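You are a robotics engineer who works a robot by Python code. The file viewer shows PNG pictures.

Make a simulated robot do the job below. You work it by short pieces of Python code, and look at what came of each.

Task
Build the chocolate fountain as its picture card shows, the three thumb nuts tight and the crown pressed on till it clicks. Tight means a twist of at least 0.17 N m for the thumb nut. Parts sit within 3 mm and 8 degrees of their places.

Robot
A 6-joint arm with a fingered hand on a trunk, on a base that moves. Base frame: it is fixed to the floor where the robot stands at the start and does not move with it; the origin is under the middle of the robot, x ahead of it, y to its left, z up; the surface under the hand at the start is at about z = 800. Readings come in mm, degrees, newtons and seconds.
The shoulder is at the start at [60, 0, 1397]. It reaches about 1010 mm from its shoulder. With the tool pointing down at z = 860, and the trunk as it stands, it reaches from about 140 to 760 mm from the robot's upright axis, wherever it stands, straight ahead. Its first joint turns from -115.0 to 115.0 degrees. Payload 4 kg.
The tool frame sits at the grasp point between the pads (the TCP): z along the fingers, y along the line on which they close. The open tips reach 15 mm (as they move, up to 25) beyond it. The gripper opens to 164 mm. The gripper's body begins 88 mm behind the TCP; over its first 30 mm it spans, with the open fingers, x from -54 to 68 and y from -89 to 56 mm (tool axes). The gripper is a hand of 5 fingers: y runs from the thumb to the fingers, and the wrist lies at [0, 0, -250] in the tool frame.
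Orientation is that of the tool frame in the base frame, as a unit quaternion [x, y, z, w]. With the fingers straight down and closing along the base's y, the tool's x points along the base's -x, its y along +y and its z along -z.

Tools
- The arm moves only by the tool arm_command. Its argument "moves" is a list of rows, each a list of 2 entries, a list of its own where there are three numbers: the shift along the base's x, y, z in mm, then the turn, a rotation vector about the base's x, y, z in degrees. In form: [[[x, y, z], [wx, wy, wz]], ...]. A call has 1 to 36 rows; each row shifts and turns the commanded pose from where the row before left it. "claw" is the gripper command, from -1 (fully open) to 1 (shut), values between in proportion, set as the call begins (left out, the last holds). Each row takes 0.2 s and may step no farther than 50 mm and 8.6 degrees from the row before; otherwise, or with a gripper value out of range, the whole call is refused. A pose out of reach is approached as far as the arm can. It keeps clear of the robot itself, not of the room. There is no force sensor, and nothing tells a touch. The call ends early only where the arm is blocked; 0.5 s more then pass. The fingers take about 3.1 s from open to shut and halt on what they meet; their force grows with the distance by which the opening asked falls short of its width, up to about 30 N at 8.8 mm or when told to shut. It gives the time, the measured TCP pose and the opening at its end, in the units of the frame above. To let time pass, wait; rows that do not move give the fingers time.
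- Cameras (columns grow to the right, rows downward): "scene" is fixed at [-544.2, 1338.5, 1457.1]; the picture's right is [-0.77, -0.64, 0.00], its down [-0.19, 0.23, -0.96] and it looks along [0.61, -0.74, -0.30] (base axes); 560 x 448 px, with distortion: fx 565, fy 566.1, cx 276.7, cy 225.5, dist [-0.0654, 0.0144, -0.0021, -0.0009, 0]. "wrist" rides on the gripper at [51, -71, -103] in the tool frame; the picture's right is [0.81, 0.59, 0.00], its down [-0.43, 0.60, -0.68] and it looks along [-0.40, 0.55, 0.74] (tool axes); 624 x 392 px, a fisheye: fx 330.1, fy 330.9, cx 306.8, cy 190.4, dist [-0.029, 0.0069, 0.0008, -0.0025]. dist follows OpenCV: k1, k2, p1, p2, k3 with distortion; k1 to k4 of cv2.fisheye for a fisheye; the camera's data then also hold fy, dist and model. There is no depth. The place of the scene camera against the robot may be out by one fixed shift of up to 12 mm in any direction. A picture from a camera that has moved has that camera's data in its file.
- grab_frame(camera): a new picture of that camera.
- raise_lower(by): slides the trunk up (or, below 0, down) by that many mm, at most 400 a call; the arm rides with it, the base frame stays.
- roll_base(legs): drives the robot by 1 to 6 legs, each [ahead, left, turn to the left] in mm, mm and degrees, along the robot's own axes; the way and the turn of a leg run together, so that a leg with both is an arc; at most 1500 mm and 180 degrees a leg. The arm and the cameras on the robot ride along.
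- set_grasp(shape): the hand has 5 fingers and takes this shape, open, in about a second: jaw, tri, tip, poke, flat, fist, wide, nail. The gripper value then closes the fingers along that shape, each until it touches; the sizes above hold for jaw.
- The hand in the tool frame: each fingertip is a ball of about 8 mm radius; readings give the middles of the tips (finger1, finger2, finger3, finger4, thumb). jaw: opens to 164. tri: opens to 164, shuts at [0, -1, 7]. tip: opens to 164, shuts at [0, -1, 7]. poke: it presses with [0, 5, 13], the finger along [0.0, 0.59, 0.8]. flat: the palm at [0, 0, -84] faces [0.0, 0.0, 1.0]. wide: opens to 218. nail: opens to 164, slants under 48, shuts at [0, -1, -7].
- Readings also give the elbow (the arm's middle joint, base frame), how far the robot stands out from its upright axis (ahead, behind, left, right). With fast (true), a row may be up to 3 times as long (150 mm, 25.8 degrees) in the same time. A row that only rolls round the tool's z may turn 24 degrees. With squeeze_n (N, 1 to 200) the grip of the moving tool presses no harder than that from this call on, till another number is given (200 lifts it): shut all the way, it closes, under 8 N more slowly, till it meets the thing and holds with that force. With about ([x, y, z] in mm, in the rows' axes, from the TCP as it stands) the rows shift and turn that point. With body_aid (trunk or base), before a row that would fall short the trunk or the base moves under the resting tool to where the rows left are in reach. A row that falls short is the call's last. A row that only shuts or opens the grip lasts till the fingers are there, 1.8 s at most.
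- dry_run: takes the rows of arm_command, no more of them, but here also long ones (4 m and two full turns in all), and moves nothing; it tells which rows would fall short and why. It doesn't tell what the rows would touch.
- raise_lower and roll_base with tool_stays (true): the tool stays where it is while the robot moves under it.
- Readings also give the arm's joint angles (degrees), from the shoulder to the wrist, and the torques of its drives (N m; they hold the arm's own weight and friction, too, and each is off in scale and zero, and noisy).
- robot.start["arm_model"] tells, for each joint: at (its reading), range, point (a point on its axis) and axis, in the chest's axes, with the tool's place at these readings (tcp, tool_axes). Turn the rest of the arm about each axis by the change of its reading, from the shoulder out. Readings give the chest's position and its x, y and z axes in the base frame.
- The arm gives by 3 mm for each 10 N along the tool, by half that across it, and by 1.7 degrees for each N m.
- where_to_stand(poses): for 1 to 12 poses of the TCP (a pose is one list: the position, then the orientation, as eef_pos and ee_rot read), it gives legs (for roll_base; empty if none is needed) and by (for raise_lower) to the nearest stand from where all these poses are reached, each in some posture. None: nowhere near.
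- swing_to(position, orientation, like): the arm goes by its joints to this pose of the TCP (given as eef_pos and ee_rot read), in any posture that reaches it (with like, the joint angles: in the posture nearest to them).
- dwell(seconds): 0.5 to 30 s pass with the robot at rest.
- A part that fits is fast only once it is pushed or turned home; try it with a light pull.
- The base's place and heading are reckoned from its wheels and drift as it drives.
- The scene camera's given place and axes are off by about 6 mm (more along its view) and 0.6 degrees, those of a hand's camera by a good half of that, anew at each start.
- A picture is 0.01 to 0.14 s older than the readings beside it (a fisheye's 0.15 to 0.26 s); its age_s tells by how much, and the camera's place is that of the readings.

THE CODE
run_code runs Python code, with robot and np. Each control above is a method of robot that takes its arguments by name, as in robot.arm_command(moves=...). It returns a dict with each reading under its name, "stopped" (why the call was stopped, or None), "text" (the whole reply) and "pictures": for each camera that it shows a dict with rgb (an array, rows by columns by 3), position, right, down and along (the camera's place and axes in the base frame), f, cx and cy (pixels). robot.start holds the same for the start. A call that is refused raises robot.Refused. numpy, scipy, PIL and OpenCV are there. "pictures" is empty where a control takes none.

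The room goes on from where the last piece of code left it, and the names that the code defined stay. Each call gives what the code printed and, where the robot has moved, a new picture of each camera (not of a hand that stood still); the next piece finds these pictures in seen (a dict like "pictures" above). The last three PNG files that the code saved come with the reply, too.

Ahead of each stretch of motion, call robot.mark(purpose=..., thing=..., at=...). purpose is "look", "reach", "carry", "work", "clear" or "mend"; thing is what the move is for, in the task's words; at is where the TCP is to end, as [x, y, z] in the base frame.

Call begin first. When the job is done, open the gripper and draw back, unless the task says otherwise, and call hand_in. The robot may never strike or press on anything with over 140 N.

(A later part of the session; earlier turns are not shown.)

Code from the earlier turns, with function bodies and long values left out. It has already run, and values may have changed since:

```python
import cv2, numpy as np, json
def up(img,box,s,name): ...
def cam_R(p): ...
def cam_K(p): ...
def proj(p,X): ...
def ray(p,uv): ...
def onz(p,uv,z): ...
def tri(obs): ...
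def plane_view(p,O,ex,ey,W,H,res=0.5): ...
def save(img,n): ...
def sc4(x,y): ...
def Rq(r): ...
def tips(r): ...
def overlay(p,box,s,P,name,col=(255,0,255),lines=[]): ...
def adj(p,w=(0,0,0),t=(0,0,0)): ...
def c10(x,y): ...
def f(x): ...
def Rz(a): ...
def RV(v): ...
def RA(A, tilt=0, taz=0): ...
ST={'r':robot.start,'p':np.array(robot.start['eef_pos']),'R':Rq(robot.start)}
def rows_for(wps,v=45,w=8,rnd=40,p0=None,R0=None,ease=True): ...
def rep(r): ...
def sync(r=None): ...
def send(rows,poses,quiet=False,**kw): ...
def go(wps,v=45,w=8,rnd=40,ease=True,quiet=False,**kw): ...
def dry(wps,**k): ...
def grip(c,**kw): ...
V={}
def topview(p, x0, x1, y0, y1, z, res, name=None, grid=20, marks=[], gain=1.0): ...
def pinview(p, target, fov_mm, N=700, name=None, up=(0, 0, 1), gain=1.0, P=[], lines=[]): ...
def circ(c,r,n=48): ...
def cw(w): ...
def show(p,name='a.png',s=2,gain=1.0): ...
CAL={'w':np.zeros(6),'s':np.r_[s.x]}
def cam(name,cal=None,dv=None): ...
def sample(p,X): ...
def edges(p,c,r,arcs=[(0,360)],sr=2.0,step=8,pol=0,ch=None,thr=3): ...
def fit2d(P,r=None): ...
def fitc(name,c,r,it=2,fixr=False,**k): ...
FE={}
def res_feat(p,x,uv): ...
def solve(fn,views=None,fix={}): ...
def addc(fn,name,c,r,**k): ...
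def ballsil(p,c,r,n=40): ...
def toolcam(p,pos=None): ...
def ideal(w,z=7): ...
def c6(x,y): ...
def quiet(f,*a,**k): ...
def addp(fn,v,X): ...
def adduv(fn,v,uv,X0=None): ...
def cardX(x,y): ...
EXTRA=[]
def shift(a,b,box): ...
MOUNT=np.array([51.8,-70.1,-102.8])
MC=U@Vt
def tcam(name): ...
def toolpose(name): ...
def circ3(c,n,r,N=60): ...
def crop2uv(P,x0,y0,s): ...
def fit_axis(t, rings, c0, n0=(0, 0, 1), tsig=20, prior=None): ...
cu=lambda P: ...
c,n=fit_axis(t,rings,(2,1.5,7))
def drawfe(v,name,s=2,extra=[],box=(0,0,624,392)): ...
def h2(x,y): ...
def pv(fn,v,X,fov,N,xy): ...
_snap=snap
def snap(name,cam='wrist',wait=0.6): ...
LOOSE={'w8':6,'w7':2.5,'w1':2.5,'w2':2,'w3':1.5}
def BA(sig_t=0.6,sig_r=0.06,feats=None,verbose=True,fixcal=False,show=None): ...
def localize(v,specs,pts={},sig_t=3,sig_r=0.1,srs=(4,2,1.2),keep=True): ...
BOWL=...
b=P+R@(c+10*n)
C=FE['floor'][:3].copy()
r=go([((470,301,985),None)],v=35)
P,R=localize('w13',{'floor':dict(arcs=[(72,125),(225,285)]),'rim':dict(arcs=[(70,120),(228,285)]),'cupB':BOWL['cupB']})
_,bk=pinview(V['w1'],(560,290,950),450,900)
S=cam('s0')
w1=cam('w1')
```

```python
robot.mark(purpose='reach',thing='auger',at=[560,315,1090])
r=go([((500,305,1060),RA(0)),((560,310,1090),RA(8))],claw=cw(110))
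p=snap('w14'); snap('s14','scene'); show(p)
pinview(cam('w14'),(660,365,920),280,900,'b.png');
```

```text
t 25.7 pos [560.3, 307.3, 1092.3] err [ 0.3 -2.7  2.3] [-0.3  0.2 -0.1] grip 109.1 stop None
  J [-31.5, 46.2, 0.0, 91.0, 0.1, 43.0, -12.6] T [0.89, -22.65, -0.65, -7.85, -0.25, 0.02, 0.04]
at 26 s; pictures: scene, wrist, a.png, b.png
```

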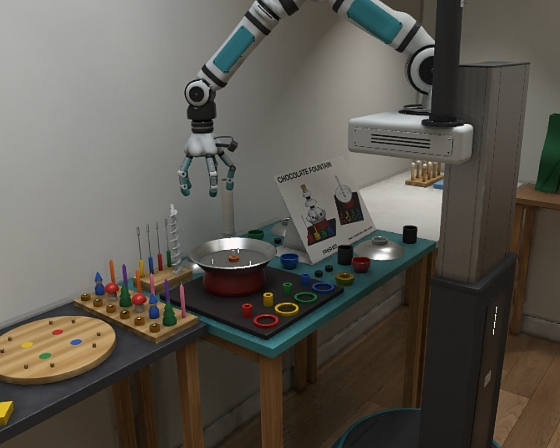

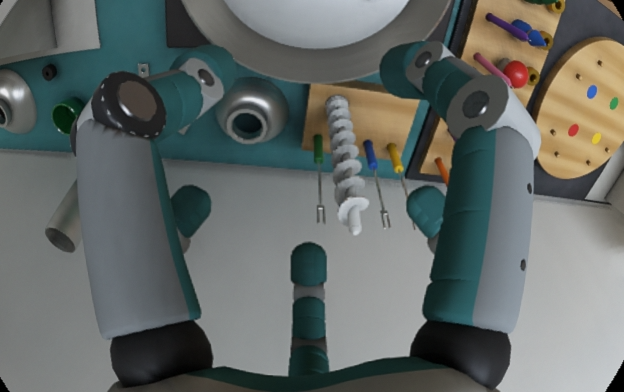

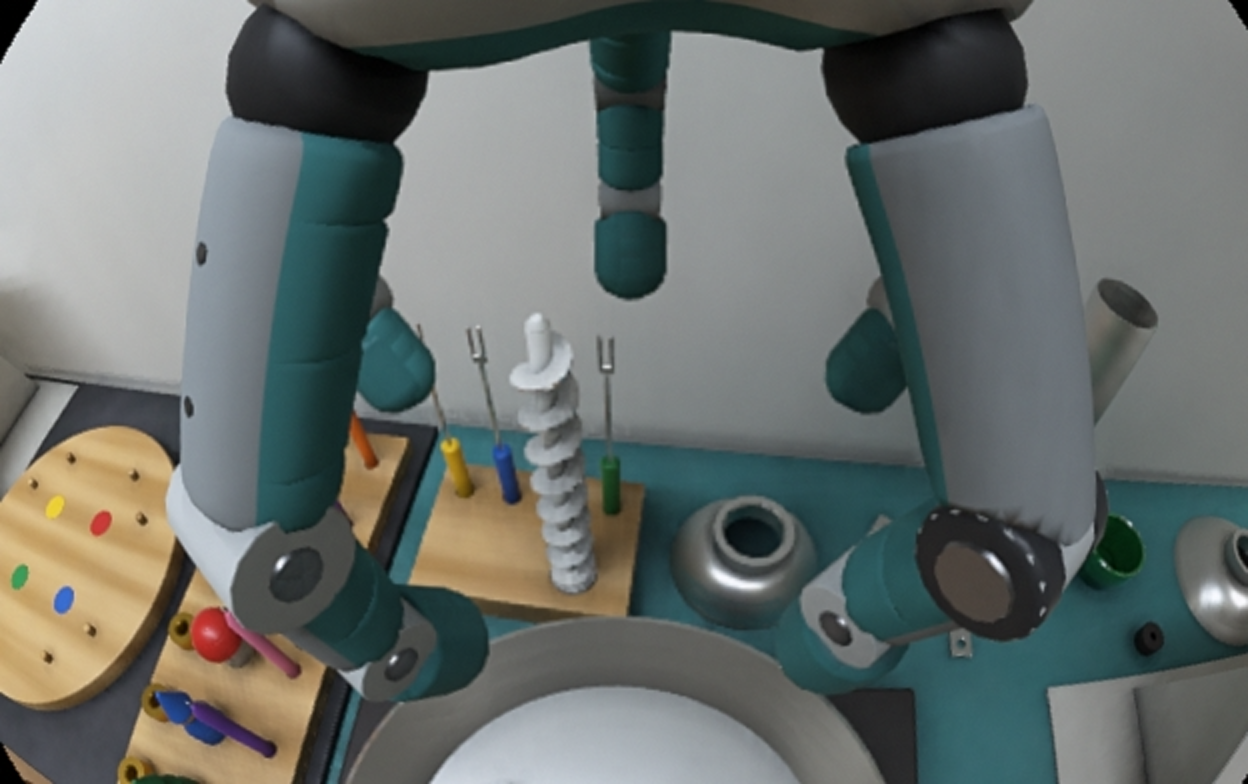

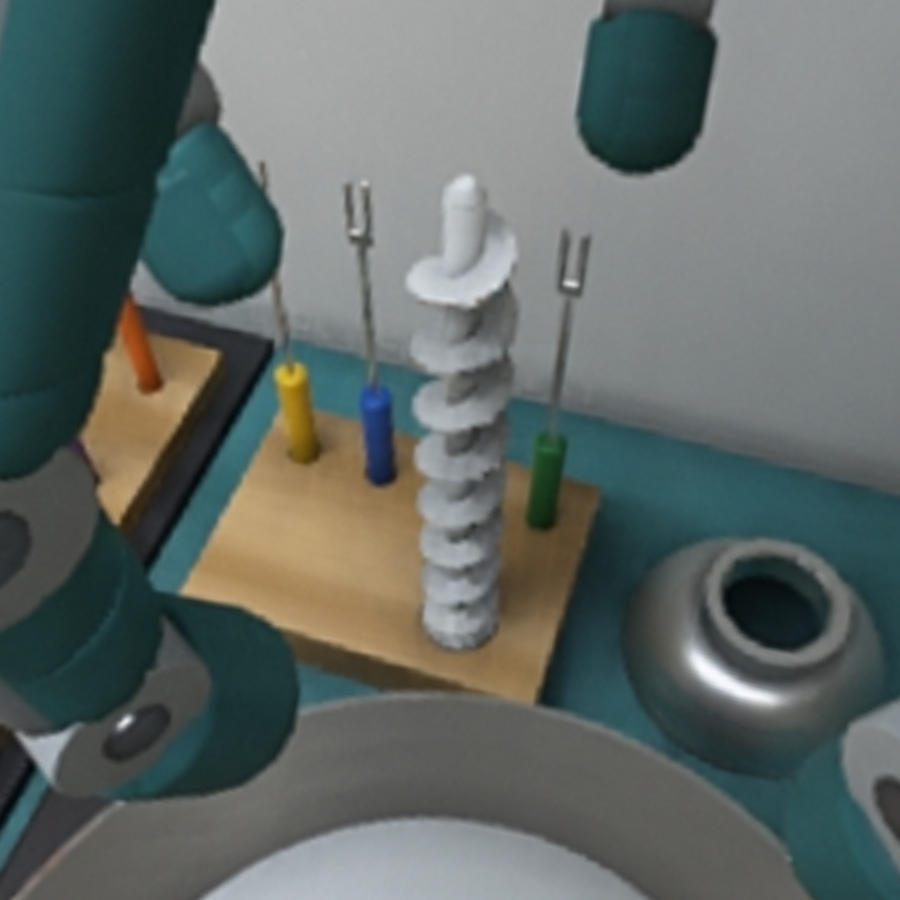

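```python
P,R=localize('w14',{'floor':dict(arcs=[(-35,35)]),'rim':dict(arcs=[(-20,28),(45,58),(-55,-40)])},sig_t=1.0)
_,b14=pinview(cam('w14'),(660,365,920),280,900)
_,bk=pinview(V['w1'],(560,290,950),450,900)
def hf(x,y): return (623-((x+.5)/2-.5),391-((y+.5)/2-.5))
def T3(fn,obs):
    X,e=tri([(cam(v),u) for v,u in obs]); print(fn,np.round(X,1),[x.tolist() for x in e]); FE[fn]=X
    for v,u in obs: adduv(fn,v,u)
    return X
T3('augtop',[('s0',c6(672,207)),('w1',bk(528,224)),('w14',b14(465,186))])
T3('augrack',[('s0',c6(703,612)),('w1',bk(530,558)),('w14',b14(460,621))])
T3('fGtop',[('s0',c6(651,484)),('w1',bk(611,472)),('w14',b14(551,442))])
T3('fGtip',[('s0',c6(634,291)),('w1',bk(618,310)),('w14',b14(576,234))])
T3('fGbot',[('s0',c6(656,579)),('w1',bk(609,548)),('w14',b14(541,521))])
T3('fBtop',[('s0',c6(542,522)),('w14',b14(377,394)),('w7',hf(532,199))])
T3('fYtop',[('s0',c6(487,542)),('w14',b14(291,372)),('w7',hf(497,193))])
T3('fYbot',[('s0',c6(495,640)),('w14',b14(304,455)),('w7',hf(501,244))])
T3('fRtop',[('s0',c6(598,503)),('w1',bk(576,453))])
T3('tubetop',[('s0',c6(1000,57)),('w14',hf(1128,303))])
T3('t3top',[('w7',hf(719,299)),('w14',hf(754,530))])
topview(cam('w14'),580,800,-150,300,805,0.4,'a.png',grid=20);
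```

```text
w14 dv [-0.   -0.03 -0.    1.19 -0.03 -4.1 ] {'floor': (24, 24, 0.12), 'rim': (21, 22, 0.25)} tcp [ 561.5  307.9 1087.1] cmd [ 560.  310. 1090.]
augtop [ 652.3  359.  1030.7] [[-0.2, -0.6], [-0.2, -0.4], [0.3, -1.0]]
augrack [653.7 356.9 825.1] [[-0.5, -0.5], [0.4, -1.3], [-1.2, 1.1]]
fGtop [704.7 342.2 876. ] [[-0.6, -0.6], [-0.1, -0.3], [-0.3, -1.3]]
fGtip [704.9 342.9 976.3] [[-0.4, -0.7], [-0.2, -0.6], [0.1, -0.9]]
fGbot [705.2 342.3 824.8] [[-0.3, -0.4], [-0.0, -0.5], [-0.2, -0.2]]
fBtop [705.3 409.4 875.2] [[-0.5, -0.3], [-1.1, -0.9], [0.6, -0.1]]
fYtop [704.3 443.2 875.1] [[-0.5, -0.2], [-2.0, -0.9], [1.2, 0.2]]
fYbot [702.6 444.1 825.3] [[-0.2, -0.1], [-1.0, -0.1], [0.7, -0.1]]
fRtop [703.4 375.7 876. ] [[-0.3, -0.5], [-0.1, -0.7]]
tubetop [ 692.1   97.8 1046.5] [[-0.4, -0.1], [-0.8, -1.1]]
t3top [691.8 249.3 839. ] [[0.5, -0.3], [-0.5, 0.4]]
at 26 s; pictures: a.png
```

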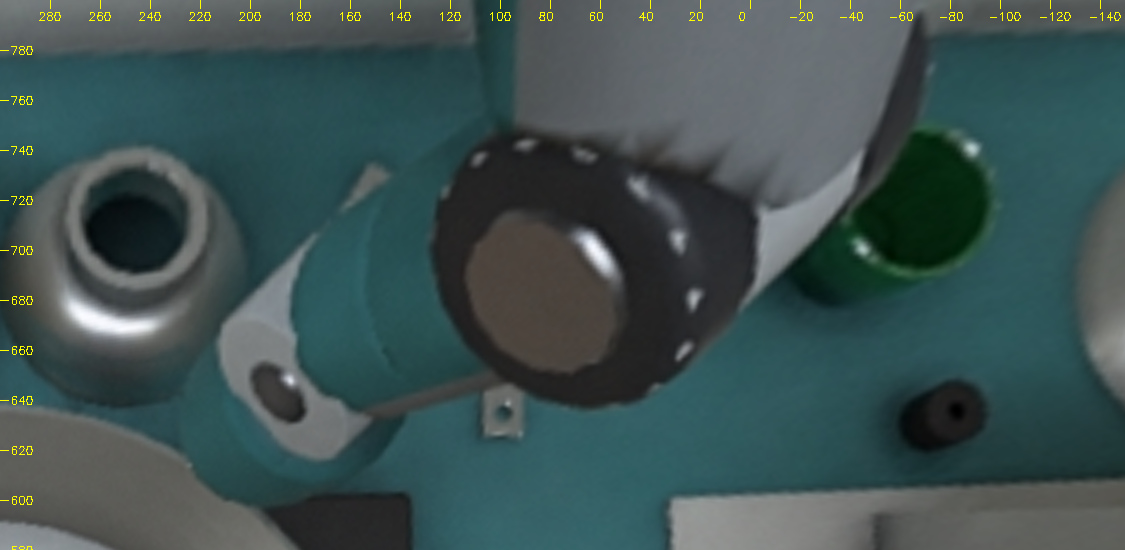

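```python
robot.mark(purpose='reach',thing='auger',at=[653,360,1012])
wp=[((653,360.5,1082),RA(8)),((653,360.5,1012),None)]
dry(wp)
r=go(wp,v=32,rnd=25,claw=cw(54))
p=snap('w15'); snap('s15','scene')
P,R=toolpose('w15'); print(P)
overlay(cam('w15'),(200,20,420,300),3.5,[FE['augtop'],FE['augrack']],'a.png',lines=[circ(P+[0,0,-7],14),circ(P+[0,0,20],5)])
up(V['s15']['rgb'],(140,170,210,290),8,'b.png')
```

```text
every row is in reach
fingertips at the last pose, as now bent (base frame): [[596.0, 388.0, 1005.0], [663.0, 420.0, 1005.0], [713.0, 369.0, 1005.0], [678.0, 303.0, 1005.0], [606.0, 316.0, 1005.0]]
t 27.5 pos [651.4, 359.9, 1014.3] err [-1.6 -0.6  2.3] [-0.2  0.2 -0.2] grip 53.6 stop None
  J [-31.2, 70.1, 0.0, 57.3, 0.0, 52.8, -12.8] T [-0.69, -28.28, 0.29, -8.05, -0.08, 0.11, 0.03]
[ 652.17757805  360.53687361 1014.19567115]
at 27 s; pictures: scene, wrist, a.png, b.png
```

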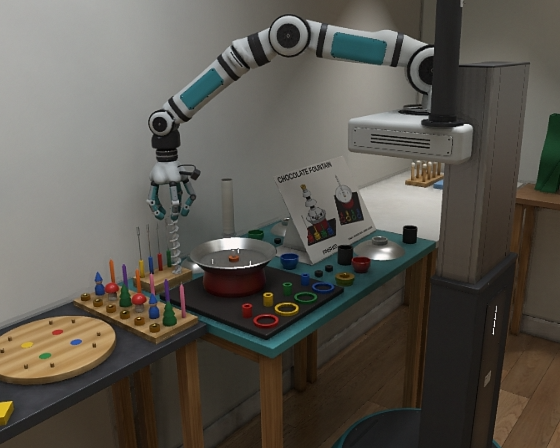

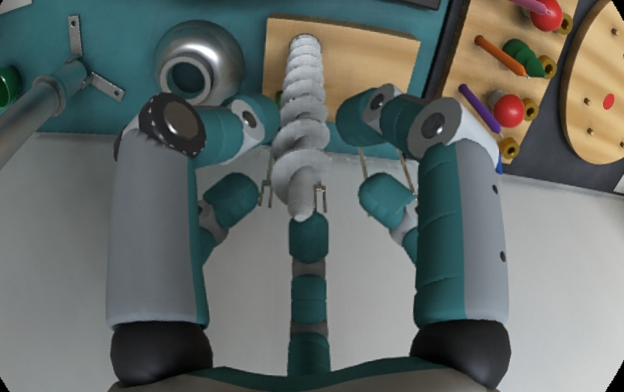

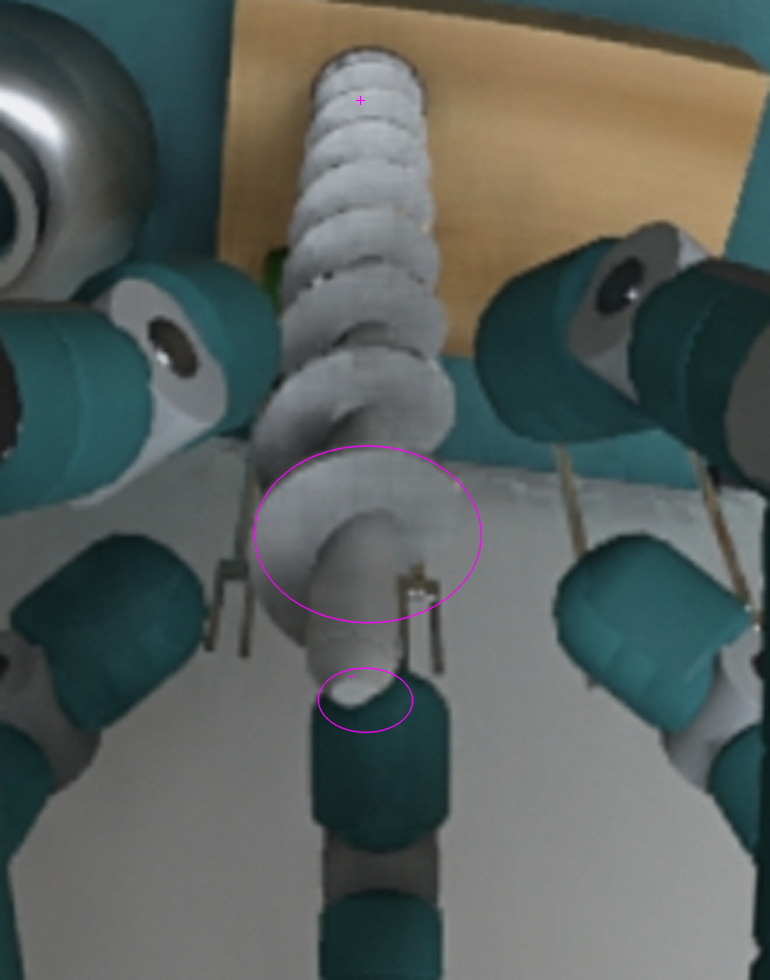

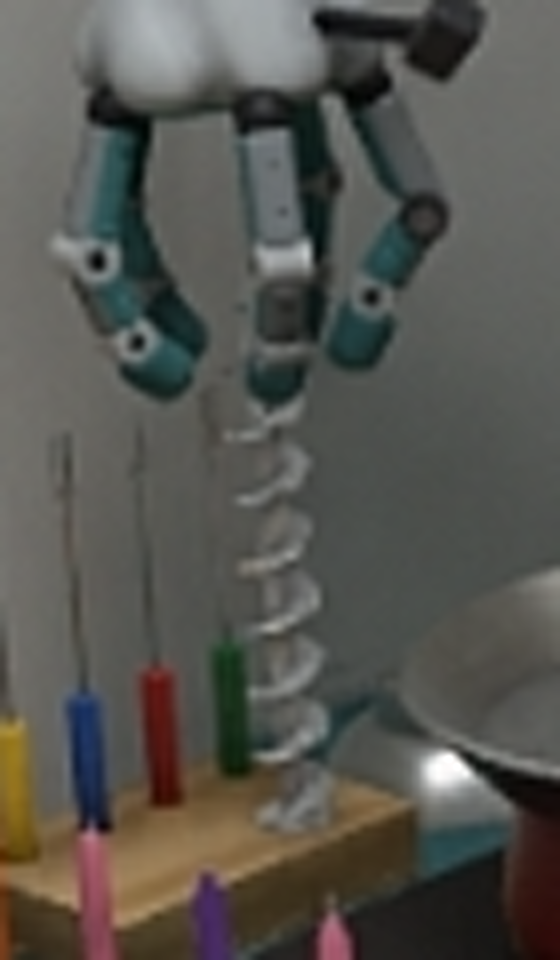

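```python
def ex_sym(cal):
    q=dict(V['w2']); q['position']=MOUNT.copy(); q['right'],q['down'],q['along']=MC
    q=adj(q,MC.T@cal['w'][:3],MC.T@cal['w'][3:6]); a=np.array([-0.5878,0.809,0])
    u=proj(q,[a*42.8+[0,0,7],a*90+[0,0,7],a*13+[0,0,7],a*-34.6+[0,0,7]])[:,0]
    return (u-[308.4,308.5,309.0,307.4])/0.6
EXTRA.append(ex_sym); print(ex_sym(CAL)*0.6)
r=go([((653.3,357.8,1006),None)],v=10)
r=grip(1,squeeze_n=10)
p=snap('w16'); snap('s16','scene')
overlay(cam('w16'),(200,20,420,300),3.5,[],'a.png')
up(V['s16']['rgb'],(140,170,210,290),8,'b.png')
```

```text
[-3.3854519  -3.10505233 -4.29603171 -3.30674719]
t 28.2 pos [652.8, 356.9, 1007.9] err [-0.5 -0.9  1.9] [-0.1  0.2 -0.2] grip 53.6 stop None
  J [-31.0, 70.6, 0.0, 57.1, 0.0, 52.4, -13.0] T [-0.22, -28.65, -0.74, -8.31, -0.3, 0.08, 0.05]
t 29.9 pos [652.7, 356.8, 1007.7] err [-0.6 -1.   1.7] [-0.2  0.2 -0.2] grip 21.6 stop None
  J [-31.0, 70.6, 0.0, 57.1, 0.0, 52.4, -12.9] T [-0.17, -28.31, -0.16, -8.28, -0.08, 0.1, 0.08]
  tips [[18.2, -6.5, 7.8], [13.0, 18.3, 6.9], [-13.2, 18.0, 7.6], [-18.0, -6.1, 7.5], [0.1, -19.1, 6.9]]
at 30 s; pictures: scene, wrist, a.png, b.png
```

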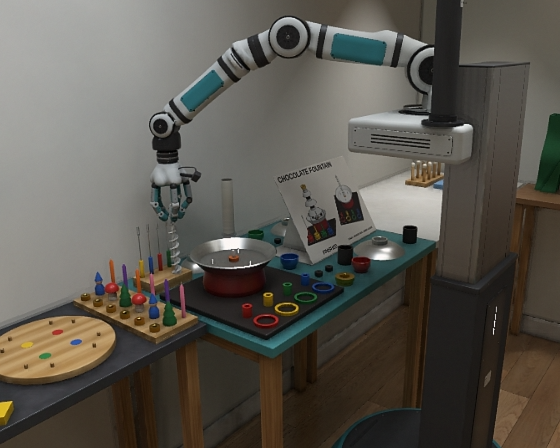

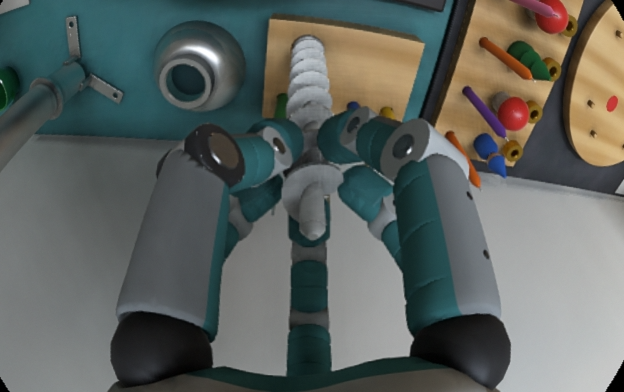

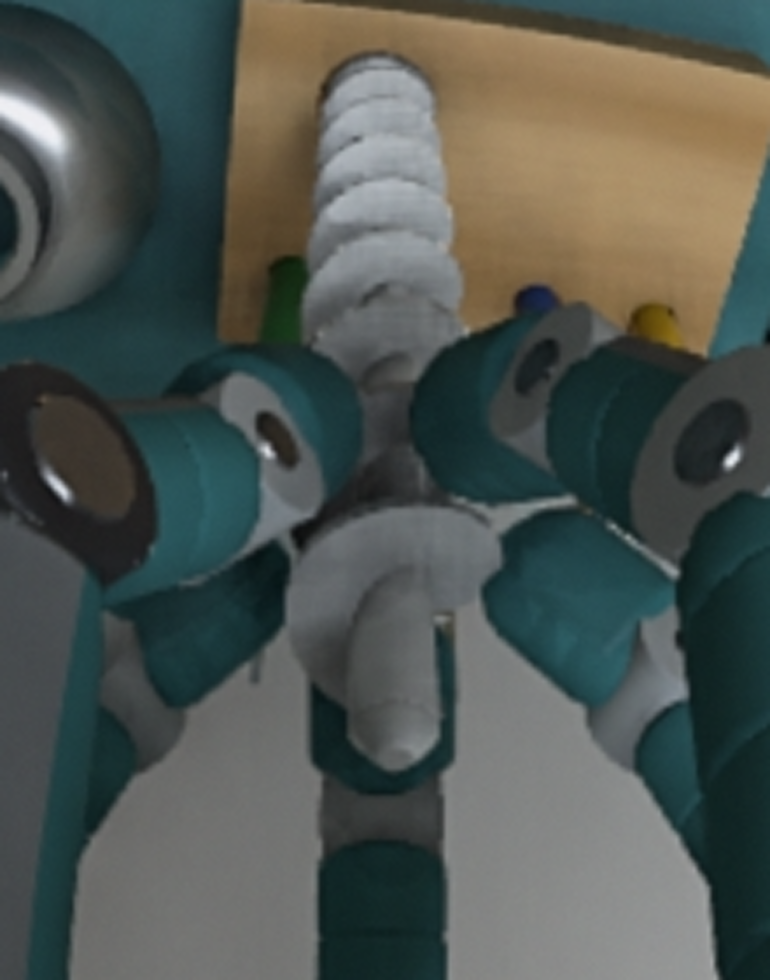

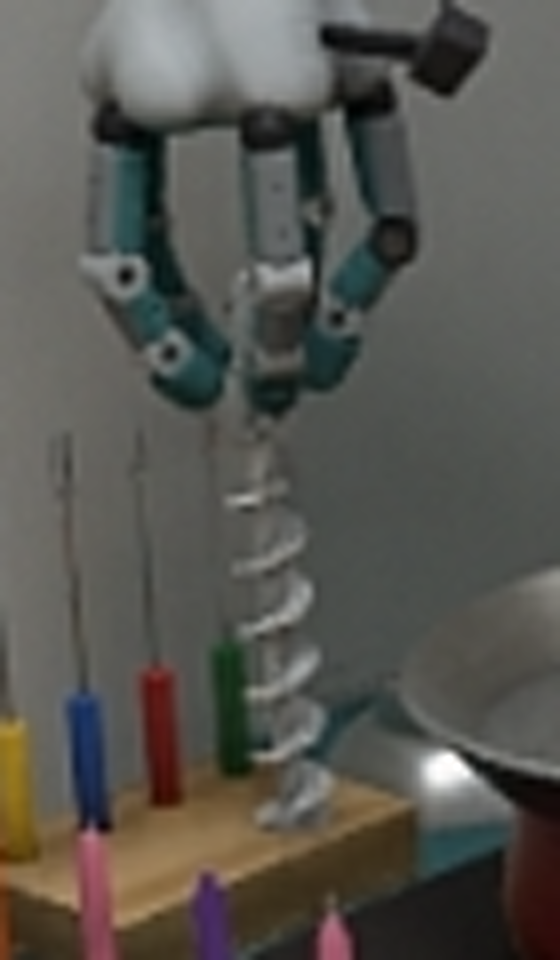

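```python
robot.mark(purpose='carry',thing='auger',at=[472,303,1150])
r=go([((653.3,357.8,1046),None)],v=12)
p=snap('w17'); 
if r['grip_width']>15:
    r=go([((650,357,1152),None),((472,303,1152),RA(-5))],v=32,rnd=22)
print(r['fingertips'])
p=snap('w18'); snap('s18','scene')
a=overlay(cam('w17'),(250,0,370,260),3.5,[],'a.png'); b=overlay(cam('w18'),(250,0,370,260),3.5,[],'a.png'); save(np.hstack([a,b]),'a.png')
up(V['s18']['rgb'],(195,140,265,280),7,'b.png')
```

```text
t 31.4 pos [652.5, 356.9, 1045.0] err [-0.8 -0.9 -1. ] [-0.2  0.2 -0.2] grip 20.6 stop None
  J [-31.0, 66.1, 0.0, 59.8, 0.0, 54.2, -12.9] T [-0.15, -27.93, -0.63, -8.78, -0.04, 0.19, 0.09]
t 34.0 pos [470.8, 301.7, 1154.0] err [-1.2 -1.3  2. ] [-0.1 -0.1 -0.1] grip 20.4 stop None
  J [-36.4, 30.1, 0.0, 108.6, -0.1, 41.0, 5.6] T [-0.05, -19.25, -0.03, -8.38, -0.06, 0.17, -0.03]
[[17.3, -5.7, 5.7], [12.3, 16.2, 6.2], [-11.8, 15.3, 5.9], [-17.0, -5.5, 6.3], [0.3, -16.2, 7.5]]
at 34 s; pictures: scene, wrist, a.png, b.png
```

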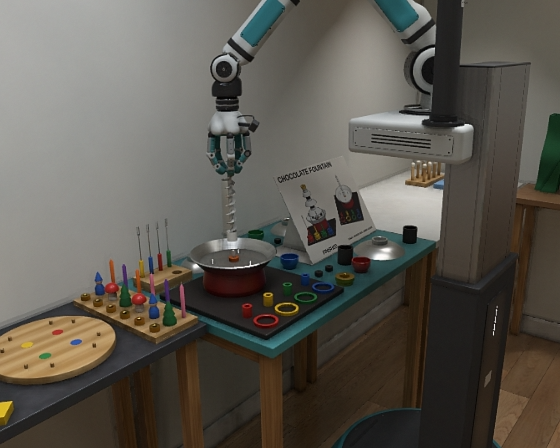

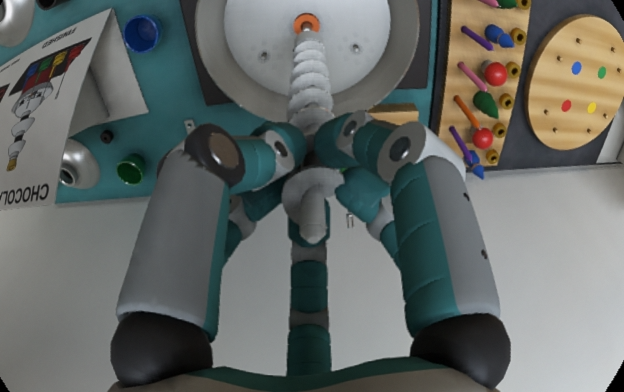

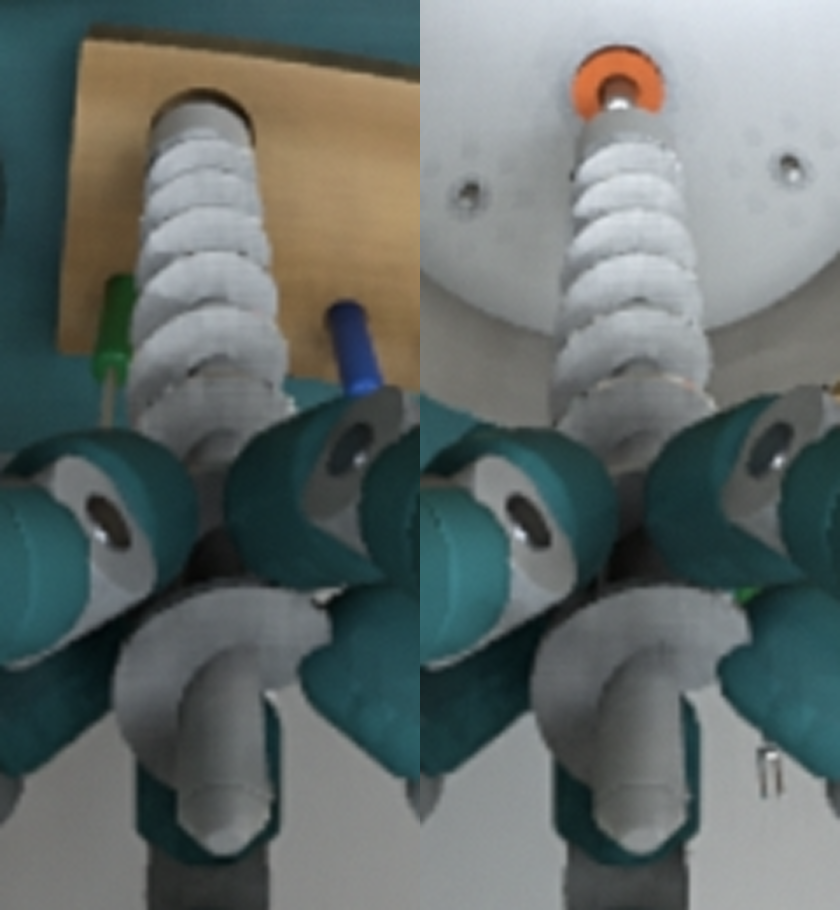

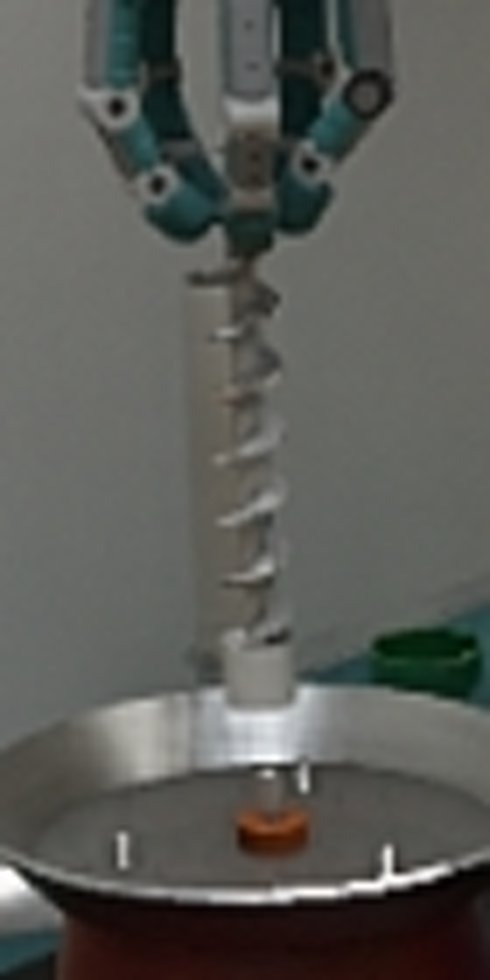

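```python
addc('seal2','w13',C+[0,0,10],14,ch=(1,0,-1),pol=-1,arcs=[(50,310)])
P,R=localize('w18',{'floor':dict(arcs=[(-90,-15),(25,90)]),'rim':dict(arcs=[(-85,-20),(35,80)]),'cupB':BOWL['cupB']},sig_t=1.5)
addc('seal2','w18',C+[0,0,10],14,ch=(1,0,-1),pol=-1,arcs=[(60,300)])
BA(sig_t=1.2,sig_r=0.08,show=['floor','rim','seal2','augtop','seal_o'])
C=FE['floor'][:3].copy()
p=cam('w18'); P,R=toolpose('w18'); print(P)
a=overlay(p,(280,5,340,65),14,[],'a.png',lines=[circ((C[0],C[1],P[2]-203),13),circ((C[0],C[1],P[2]-177),13),circ(C+[0,0,10],14)])
b=overlay(cam('s18'),(215,215,255,275),14,[],'a.png',lines=[circ((C[0],C[1],P[2]-203),13),circ(C+[0,0,10],14)])
save(np.hstack([a,b]),'a.png')
```

```text
w13 c [471.42 303.78 898.73] r 14.01 n 31 / 32 mad 0.14
w18 dv [-0.02 -0.01  0.06  4.98  0.94 -1.61] {'floor': (46, 46, 0.14), 'rim': (33, 33, 0.36), 'cupB': (21, 21, 0.08)} tcp [ 474.9  303.9 1152.6] cmd [ 472.  303. 1152.]
w18 c [471.49 303.83 898.73] r 13.97 n 30 / 30 mad 0.16
cost 110.1 w [ 0.42 -0.08  0.05 -1.2  -2.14 -1.72] sd [0.09 0.1  0.11 0.39 2.7  2.66] s [ 1.   -0.06 -0.25 -3.42 11.41  1.21]
  {'w0': [-0.7, -0.9, 0.8], 'w1': [0.9, 1.5, -1.0], 'w10': [0.2, 2.5, -0.3], 'w11': [-0.0, -0.6, 0.8], 'w12': [-1.1, 0.1, 0.3], 'w13': [-0.4, 0.4, -0.0], 'w14': [0.5, -0.6, -2.8], 'w18': [5.0, 0.1, -1.2], 'w2': [-0.1, 0.2, 0.5], 'w3': [0.3, 0.6, -0.5], 'w7': [-0.9, -0.6, -0.4], 'w8': [-3.1, -7.4, 1.2], 'w9': [-0.1, -0.2, 1.2]}
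  seal_o [ 364.9 -334.5  807.7   14. ]
  rim [471.7 302.8 913.3 120.2]
  floor [471.7 302.5 889.7  93.1]
  augtop [ 653.1  356.4 1031.2]
  seal2 [471.4 301.9 898.8  14. ]
 bad [(('augrack', 'w1'), 2.0)]
[ 474.97661059  303.08134585 1153.06148313]
at 34 s; pictures: a.png
```

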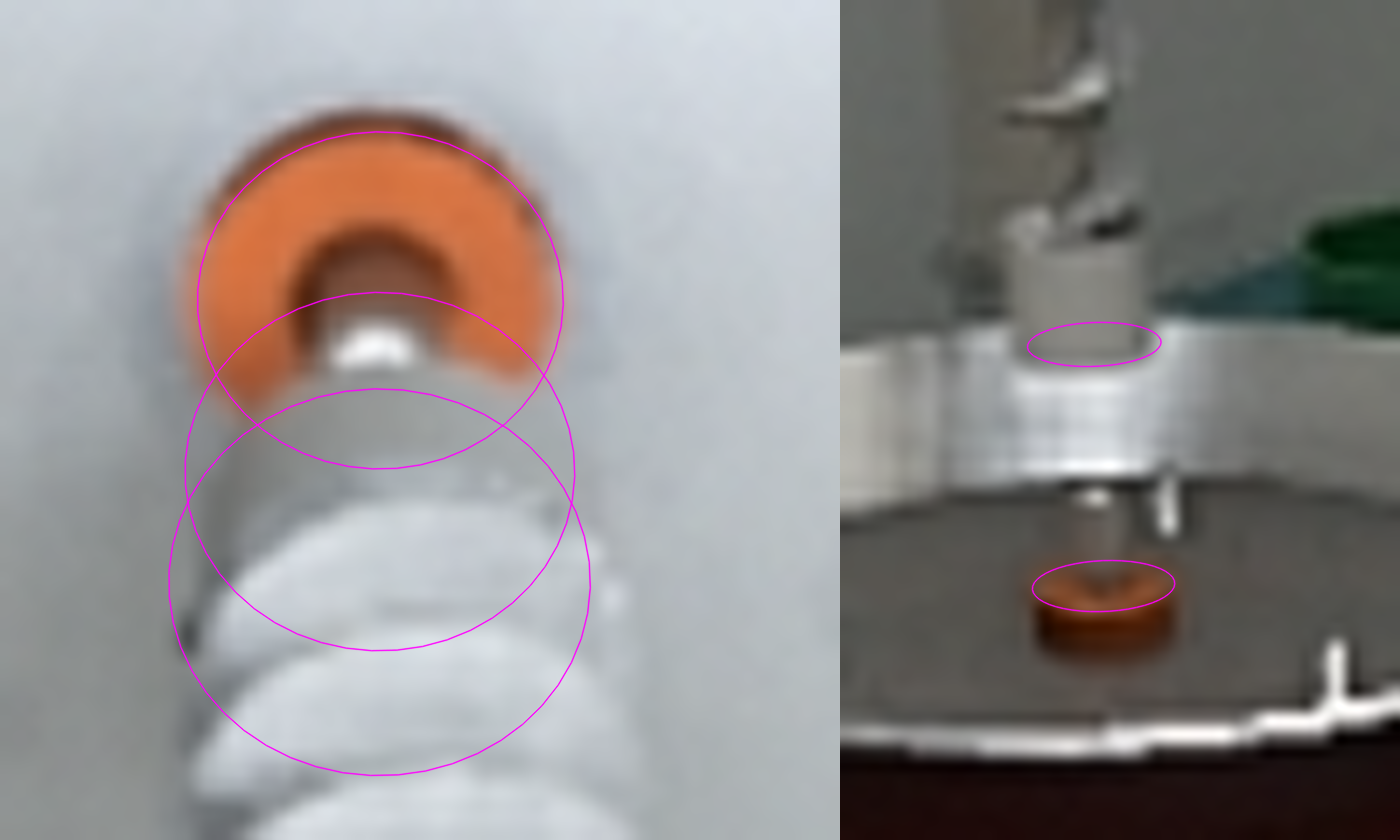

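```python
r=go([((468.5,301.6,1127),None)],v=12)
p=snap('w19'); snap('s19','scene')
P,R=localize('w19',{'floor':dict(arcs=[(-90,-20),(30,90)]),'rim':dict(arcs=[(-85,-25),(40,80)]),'cupB':BOWL['cupB'],'seal2':dict(arcs=[(100,260)],ch=(1,0,-1),pol=-1,step=8)},sig_t=1.5,sig_r=0.3)
p=cam('w19')
a=overlay(p,(280,5,340,65),14,[],'a.png',lines=[circ((C[0],C[1],P[2]-203.5),12.6),circ(C+[0,0,9.2],14)])
b=overlay(cam('s19'),(215,215,255,275),14,[],'a.png',lines=[circ((C[0],C[1],P[2]-203.5),12.6),circ(C+[0,0,9.2],14)])
save(np.hstack([a,b]),'a.png')
```

```text
t 35.2 pos [467.3, 300.8, 1126.8] err [-1.2 -0.8 -0.2] [ 0.   0.  -0.2] grip 20.5 stop None
  J [-36.4, 32.7, 0.0, 109.1, -0.1, 38.1, 5.6] T [-0.2, -20.36, -0.53, -6.64, -0.15, 0.13, 0.1]
w19 dv [ 0.1  -0.1  -0.32 -0.45 -1.03  1.44] {'floor': (43, 43, 0.11), 'rim': (32, 32, 0.15), 'cupB': (21, 21, 0.19), 'seal2': (20, 20, 0.1)} tcp [ 468.   300.6 1129.1] cmd [ 468.5  301.6 1127. ]
at 35 s; pictures: scene, wrist, a.png
```

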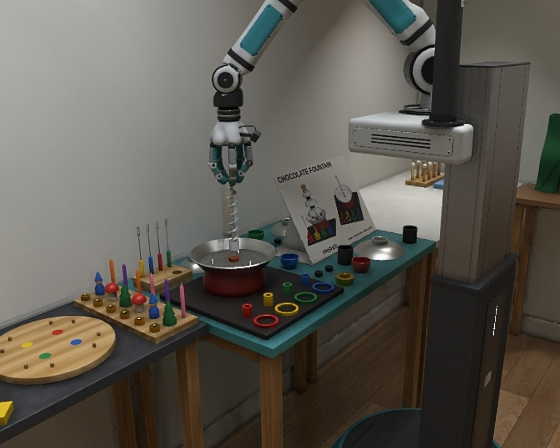

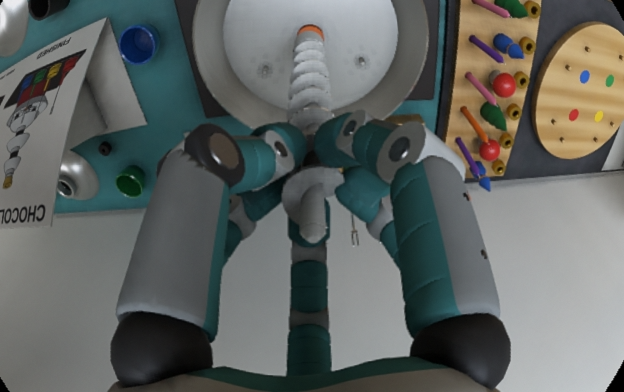

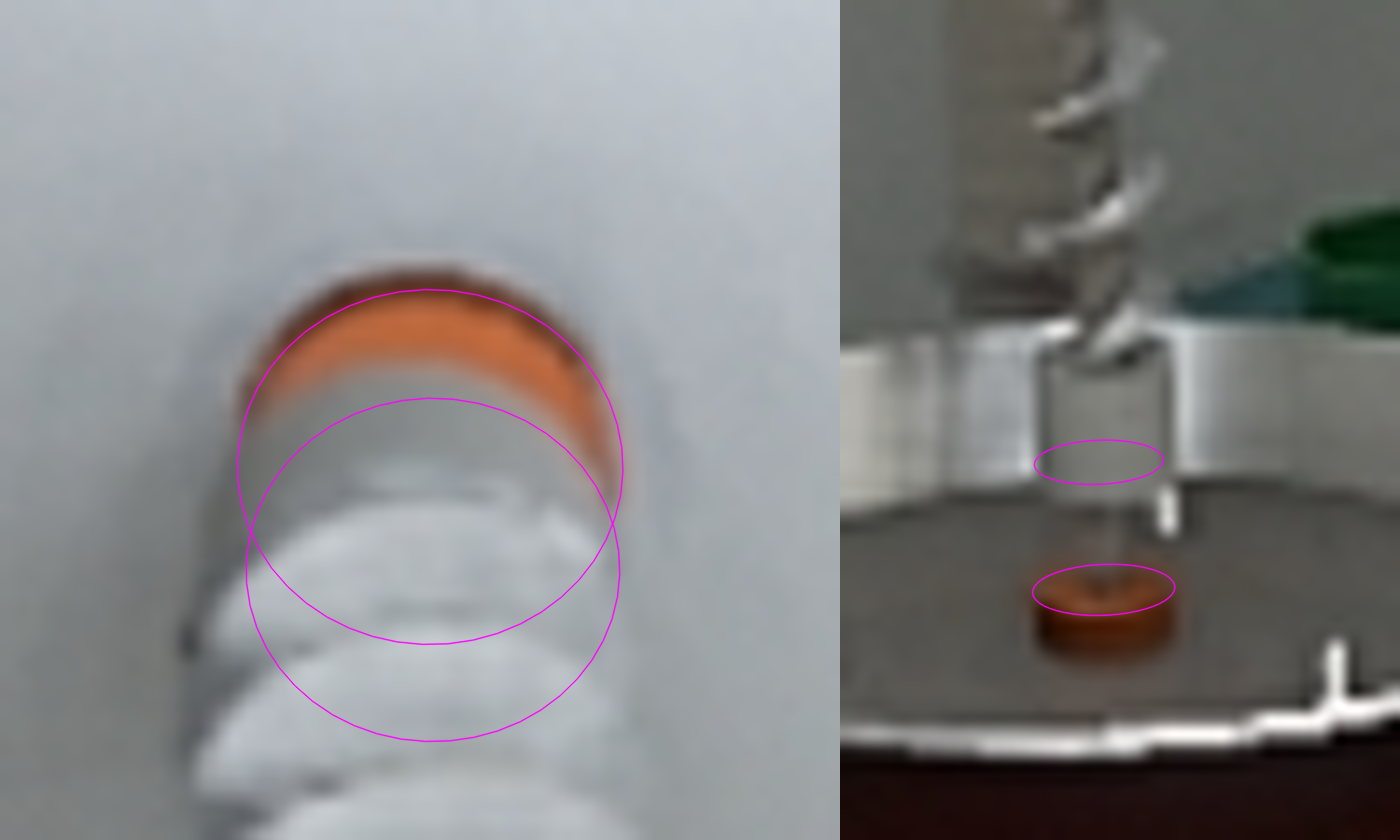

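```python
V['tmp']=dict(seen['wrist'],r=ST['r']); print(seen['wrist']['position'],V['w19']['position'],shift('w19','tmp',(100,10,180,70)))
r=robot.dwell(seconds=0.5); ST['r']=r; rep(r)
p=snap('w20',wait=0); snap('s20','scene'); print(p['position'],shift('w19','w20',(100,10,180,70)),shift('w19','w20',(460,30,540,110)))
```

```text
[ 381.7  310.8 1230.4] [ 381.7  310.8 1230.4] [0.01 0.03 1.  ]
t 35.7 pos [467.3, 300.9, 1127.1] err [-1.2 -0.7  0.1] [ 0.  -0.2 -0.2] grip 20.5 stop None
  J [-36.4, 32.7, 0.0, 109.1, -0.1, 38.1, 5.6] T [0.15, -19.63, -0.6, -8.25, -0.08, 0.13, 0.06]
[ 381.6  310.7 1230.7] [-1.33  0.25  1.  ] [0.18 0.04 1.  ]
at 36 s; pictures: scene, wrist
```

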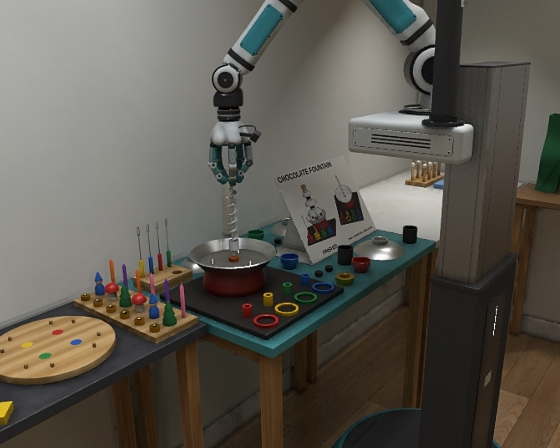

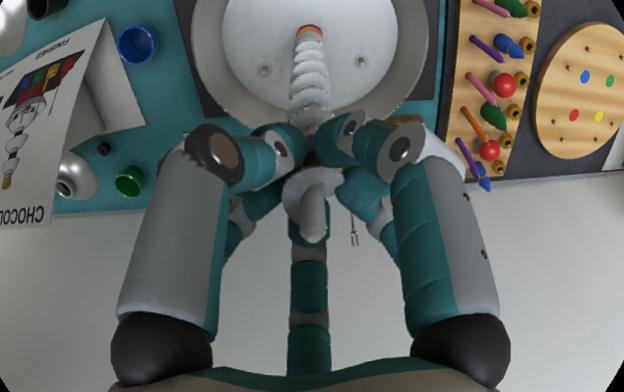

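```python
def go(wps,v=45,w=8,rnd=40,ease=True,quiet=False,settle=3,**kw):
    rows,poses=rows_for(wps,v,w,rnd,ease=ease)
    rows+=[[[0,0,0],[0,0,0]]]*settle; poses+=[poses[-1]]*settle
    return send(rows,poses,quiet,**kw)
snap=_snap
LOOSE.update({'w9':2,'w10':2,'w11':1.5,'w12':1.5,'w13':3,'w14':4,'w18':5,'w19':2.5,'w1':4,'w7':4,'w2':3,'w3':2})
P,R=localize('w20',{'floor':dict(arcs=[(-90,-20),(30,90)]),'rim':dict(arcs=[(-85,-25),(40,80)]),'cupB':BOWL['cupB'],'seal2':dict(arcs=[(100,260)],ch=(1,0,-1),pol=-1,step=8)},sig_t=1.5,sig_r=0.3)
p=cam('w20')
a=overlay(p,(280,5,340,65),14,[],'a.png',lines=[circ((C[0],C[1],921.5),12.6),circ(C+[0,0,9.2],14)])
b=overlay(cam('s20'),(215,215,255,275),14,[],'a.png',lines=[circ((C[0],C[1],921.5),12.6),circ(C+[0,0,9.2],14)])
save(np.hstack([a,b]),'a.png')
```

```text
w20 dv [ 0.16 -0.12 -0.27 -0.21 -0.88 -0.69] {'floor': (44, 44, 0.2), 'rim': (30, 30, 0.1), 'cupB': (21, 21, 0.11), 'seal2': (20, 20, 0.11)} tcp [ 468.3  300.9 1127.4] cmd [ 468.5  301.6 1127. ]
at 36 s; pictures: a.png
```

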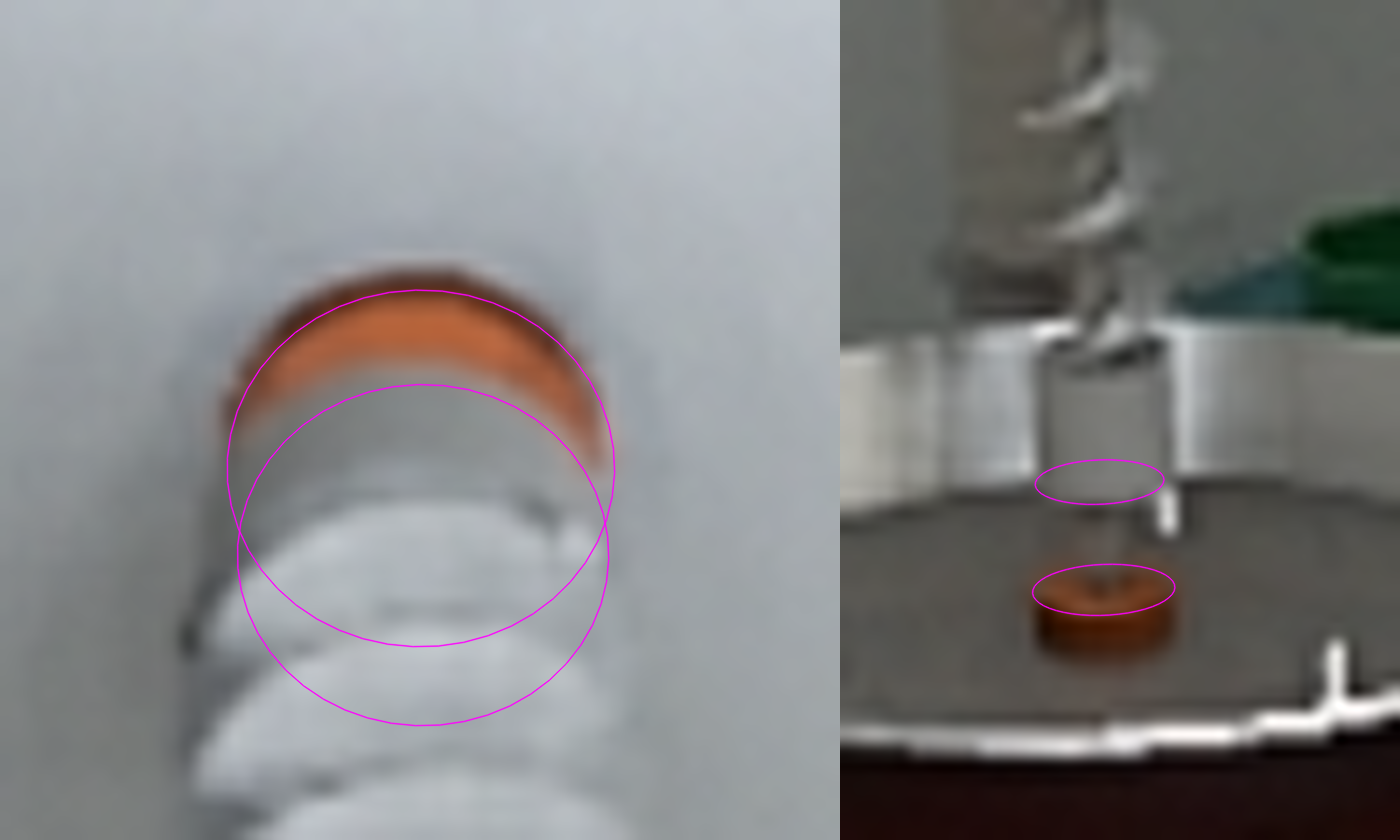

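```python
robot.mark(purpose='carry',thing='auger',at=[469.5,302.6,1104])
r=go([((469.5,302.6,1126),None),((469.5,302.6,1114),None)],v=4,rnd=0,settle=1)
e=r['eef_pos'][2]-ST['p'][2]
if e<2.5:
    r=go([((469.5,302.6,1103),None)],v=5)
print(r['fingertips'])
p=snap('w21'); snap('s21','scene')
a=overlay(cam('w21'),(250,0,370,260),3.23,[],'a.png')
b=overlay(cam('s21'),(215,215,255,275),14,[],'a.png',lines=[circ(C+[0,0,9.2],14)])
save(np.hstack([a,b]),'a.png')
```

```text
t 36.9 pos [469.4, 303.3, 1113.7] err [-0.1  0.7 -0.3] [ 0.  -0.2 -0.2] grip 20.5 stop None
  J [-36.4, 34.6, 0.0, 108.5, -0.1, 36.8, 5.6] T [-0.28, -20.34, 0.0, -7.32, -0.08, 0.06, -0.04]
t 38.4 pos [467.2, 302.5, 1104.3] err [-2.3 -0.1  1.3] [ 0.  -0.2 -0.2] grip 20.5 stop None
  J [-36.4, 35.7, 0.0, 108.6, -0.1, 35.7, 5.5] T [0.05, -19.21, 0.17, -6.67, -0.12, 0.15, 0.1]
[[17.3, -5.7, 5.7], [12.3, 16.2, 6.2], [-10.8, 16.2, 5.7], [-17.0, -5.5, 6.3], [-0.7, -15.3, 7.6]]
at 38 s; pictures: scene, wrist, a.png
```

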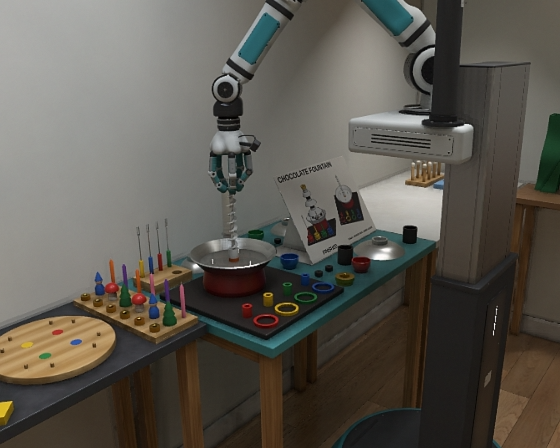

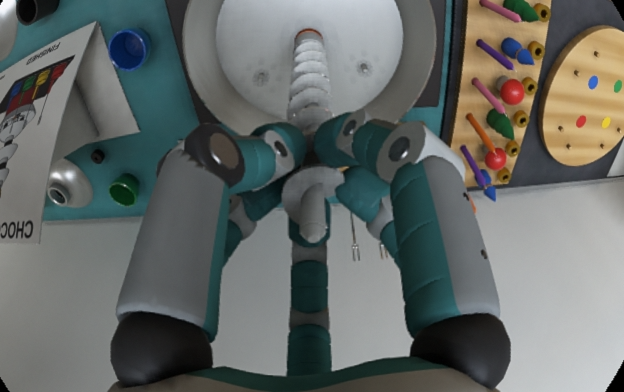

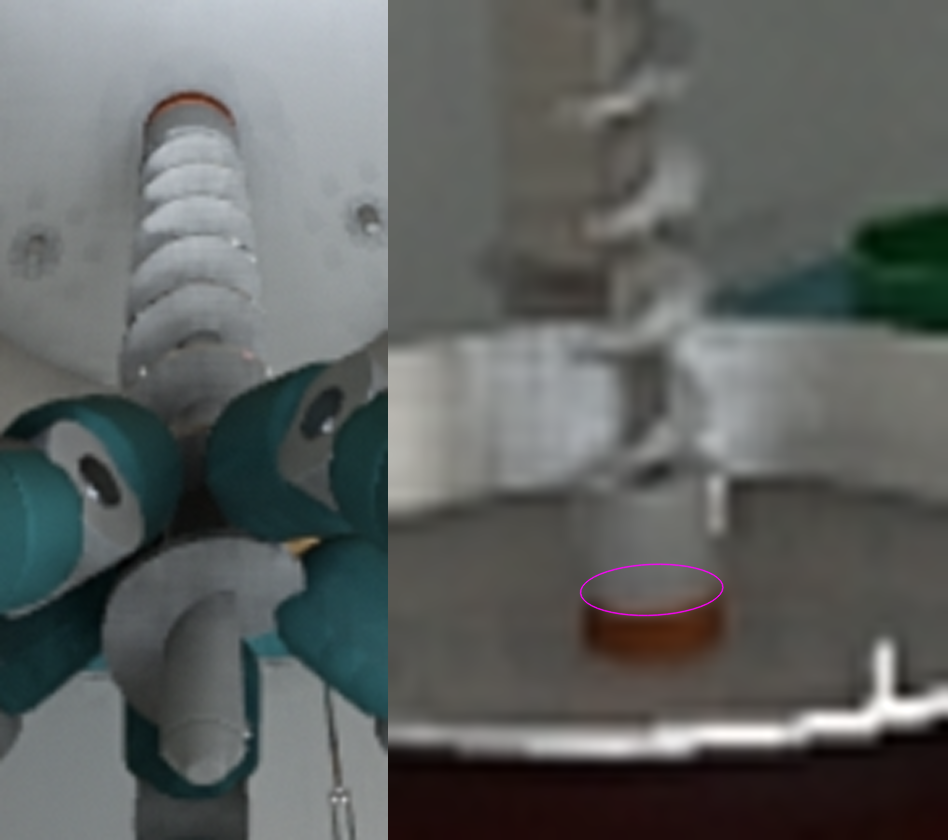

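```python
robot.mark(purpose='work',thing='auger',at=[469.5,302.6,1101])
r=go([((469.5,302.6,1101),None)],v=5,settle=0)
robot.mark(purpose='clear',thing='auger',at=[469.5,302.6,1165])
r=grip(cw(56))
r=go([((470,302.6,1165),None)],v=35)
p=snap('w22'); snap('s22','scene')
robot.mark(purpose='reach',thing='tube',at=[640,115,1130])
r=go([((560,200,1165),RA(-8)),((640,115,1130),RA(-10))],claw=cw(90))
p=snap('w23'); snap('s23','scene'); show(p)
a=overlay(cam('w22'),(200,0,420,260),3,[],'b.png')
b=overlay(cam('s23'),(205,160,265,290),6,[],'b.png',lines=[circ(C+[0,0,9.2],14),np.array([C,C+[0,0,260]])])
save(np.hstack([a,b]),'b.png')
```

```text
t 38.9 pos [467.0, 302.9, 1103.5] err [-2.5  0.3  2.5] [ 0.  -0.2 -0.2] grip 20.7 stop None
  J [-36.5, 35.8, 0.0, 108.4, -0.1, 35.7, 5.7] T [-0.63, -17.43, -0.43, -6.14, -0.16, 0.1, 0.15]
t 40.5 pos [468.1, 303.4, 1101.7] err [-1.4  0.8  0.7] [ 0.  -0.2 -0.2] grip 56.3 stop None
  J [-36.5, 36.0, 0.0, 108.4, -0.1, 35.5, 5.7] T [0.05, -20.68, 0.14, -6.7, 0.01, 0.09, 0.05]
  tips [[33.7, -10.4, 7.2], [21.9, 29.8, 6.8], [-21.5, 30.2, 6.4], [-34.4, -11.0, 6.6], [-0.3, -35.8, 7.5]]
t 41.7 pos [469.3, 303.0, 1165.9] err [-0.7  0.4  0.9] [ 0.  -0.2 -0.2] grip 56.3 stop None
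  J [-36.3, 28.6, 0.0, 108.6, -0.1, 42.7, 5.5] T [-0.29, -19.44, -0.76, -7.38, -0.09, 0.02, 0.06]
t 44.1 pos [638.6, 112.4, 1130.6] err [-1.4 -2.6  0.6] [ 0.   0.3 -0.2] grip 89.0 stop None
  J [-10.9, 42.6, 0.0, 90.7, 0.0, 46.8, -14.9] T [-0.83, -23.01, -0.81, -8.2, -0.23, 0.25, 0.1]
at 44 s; pictures: scene, wrist, a.png, b.png
```

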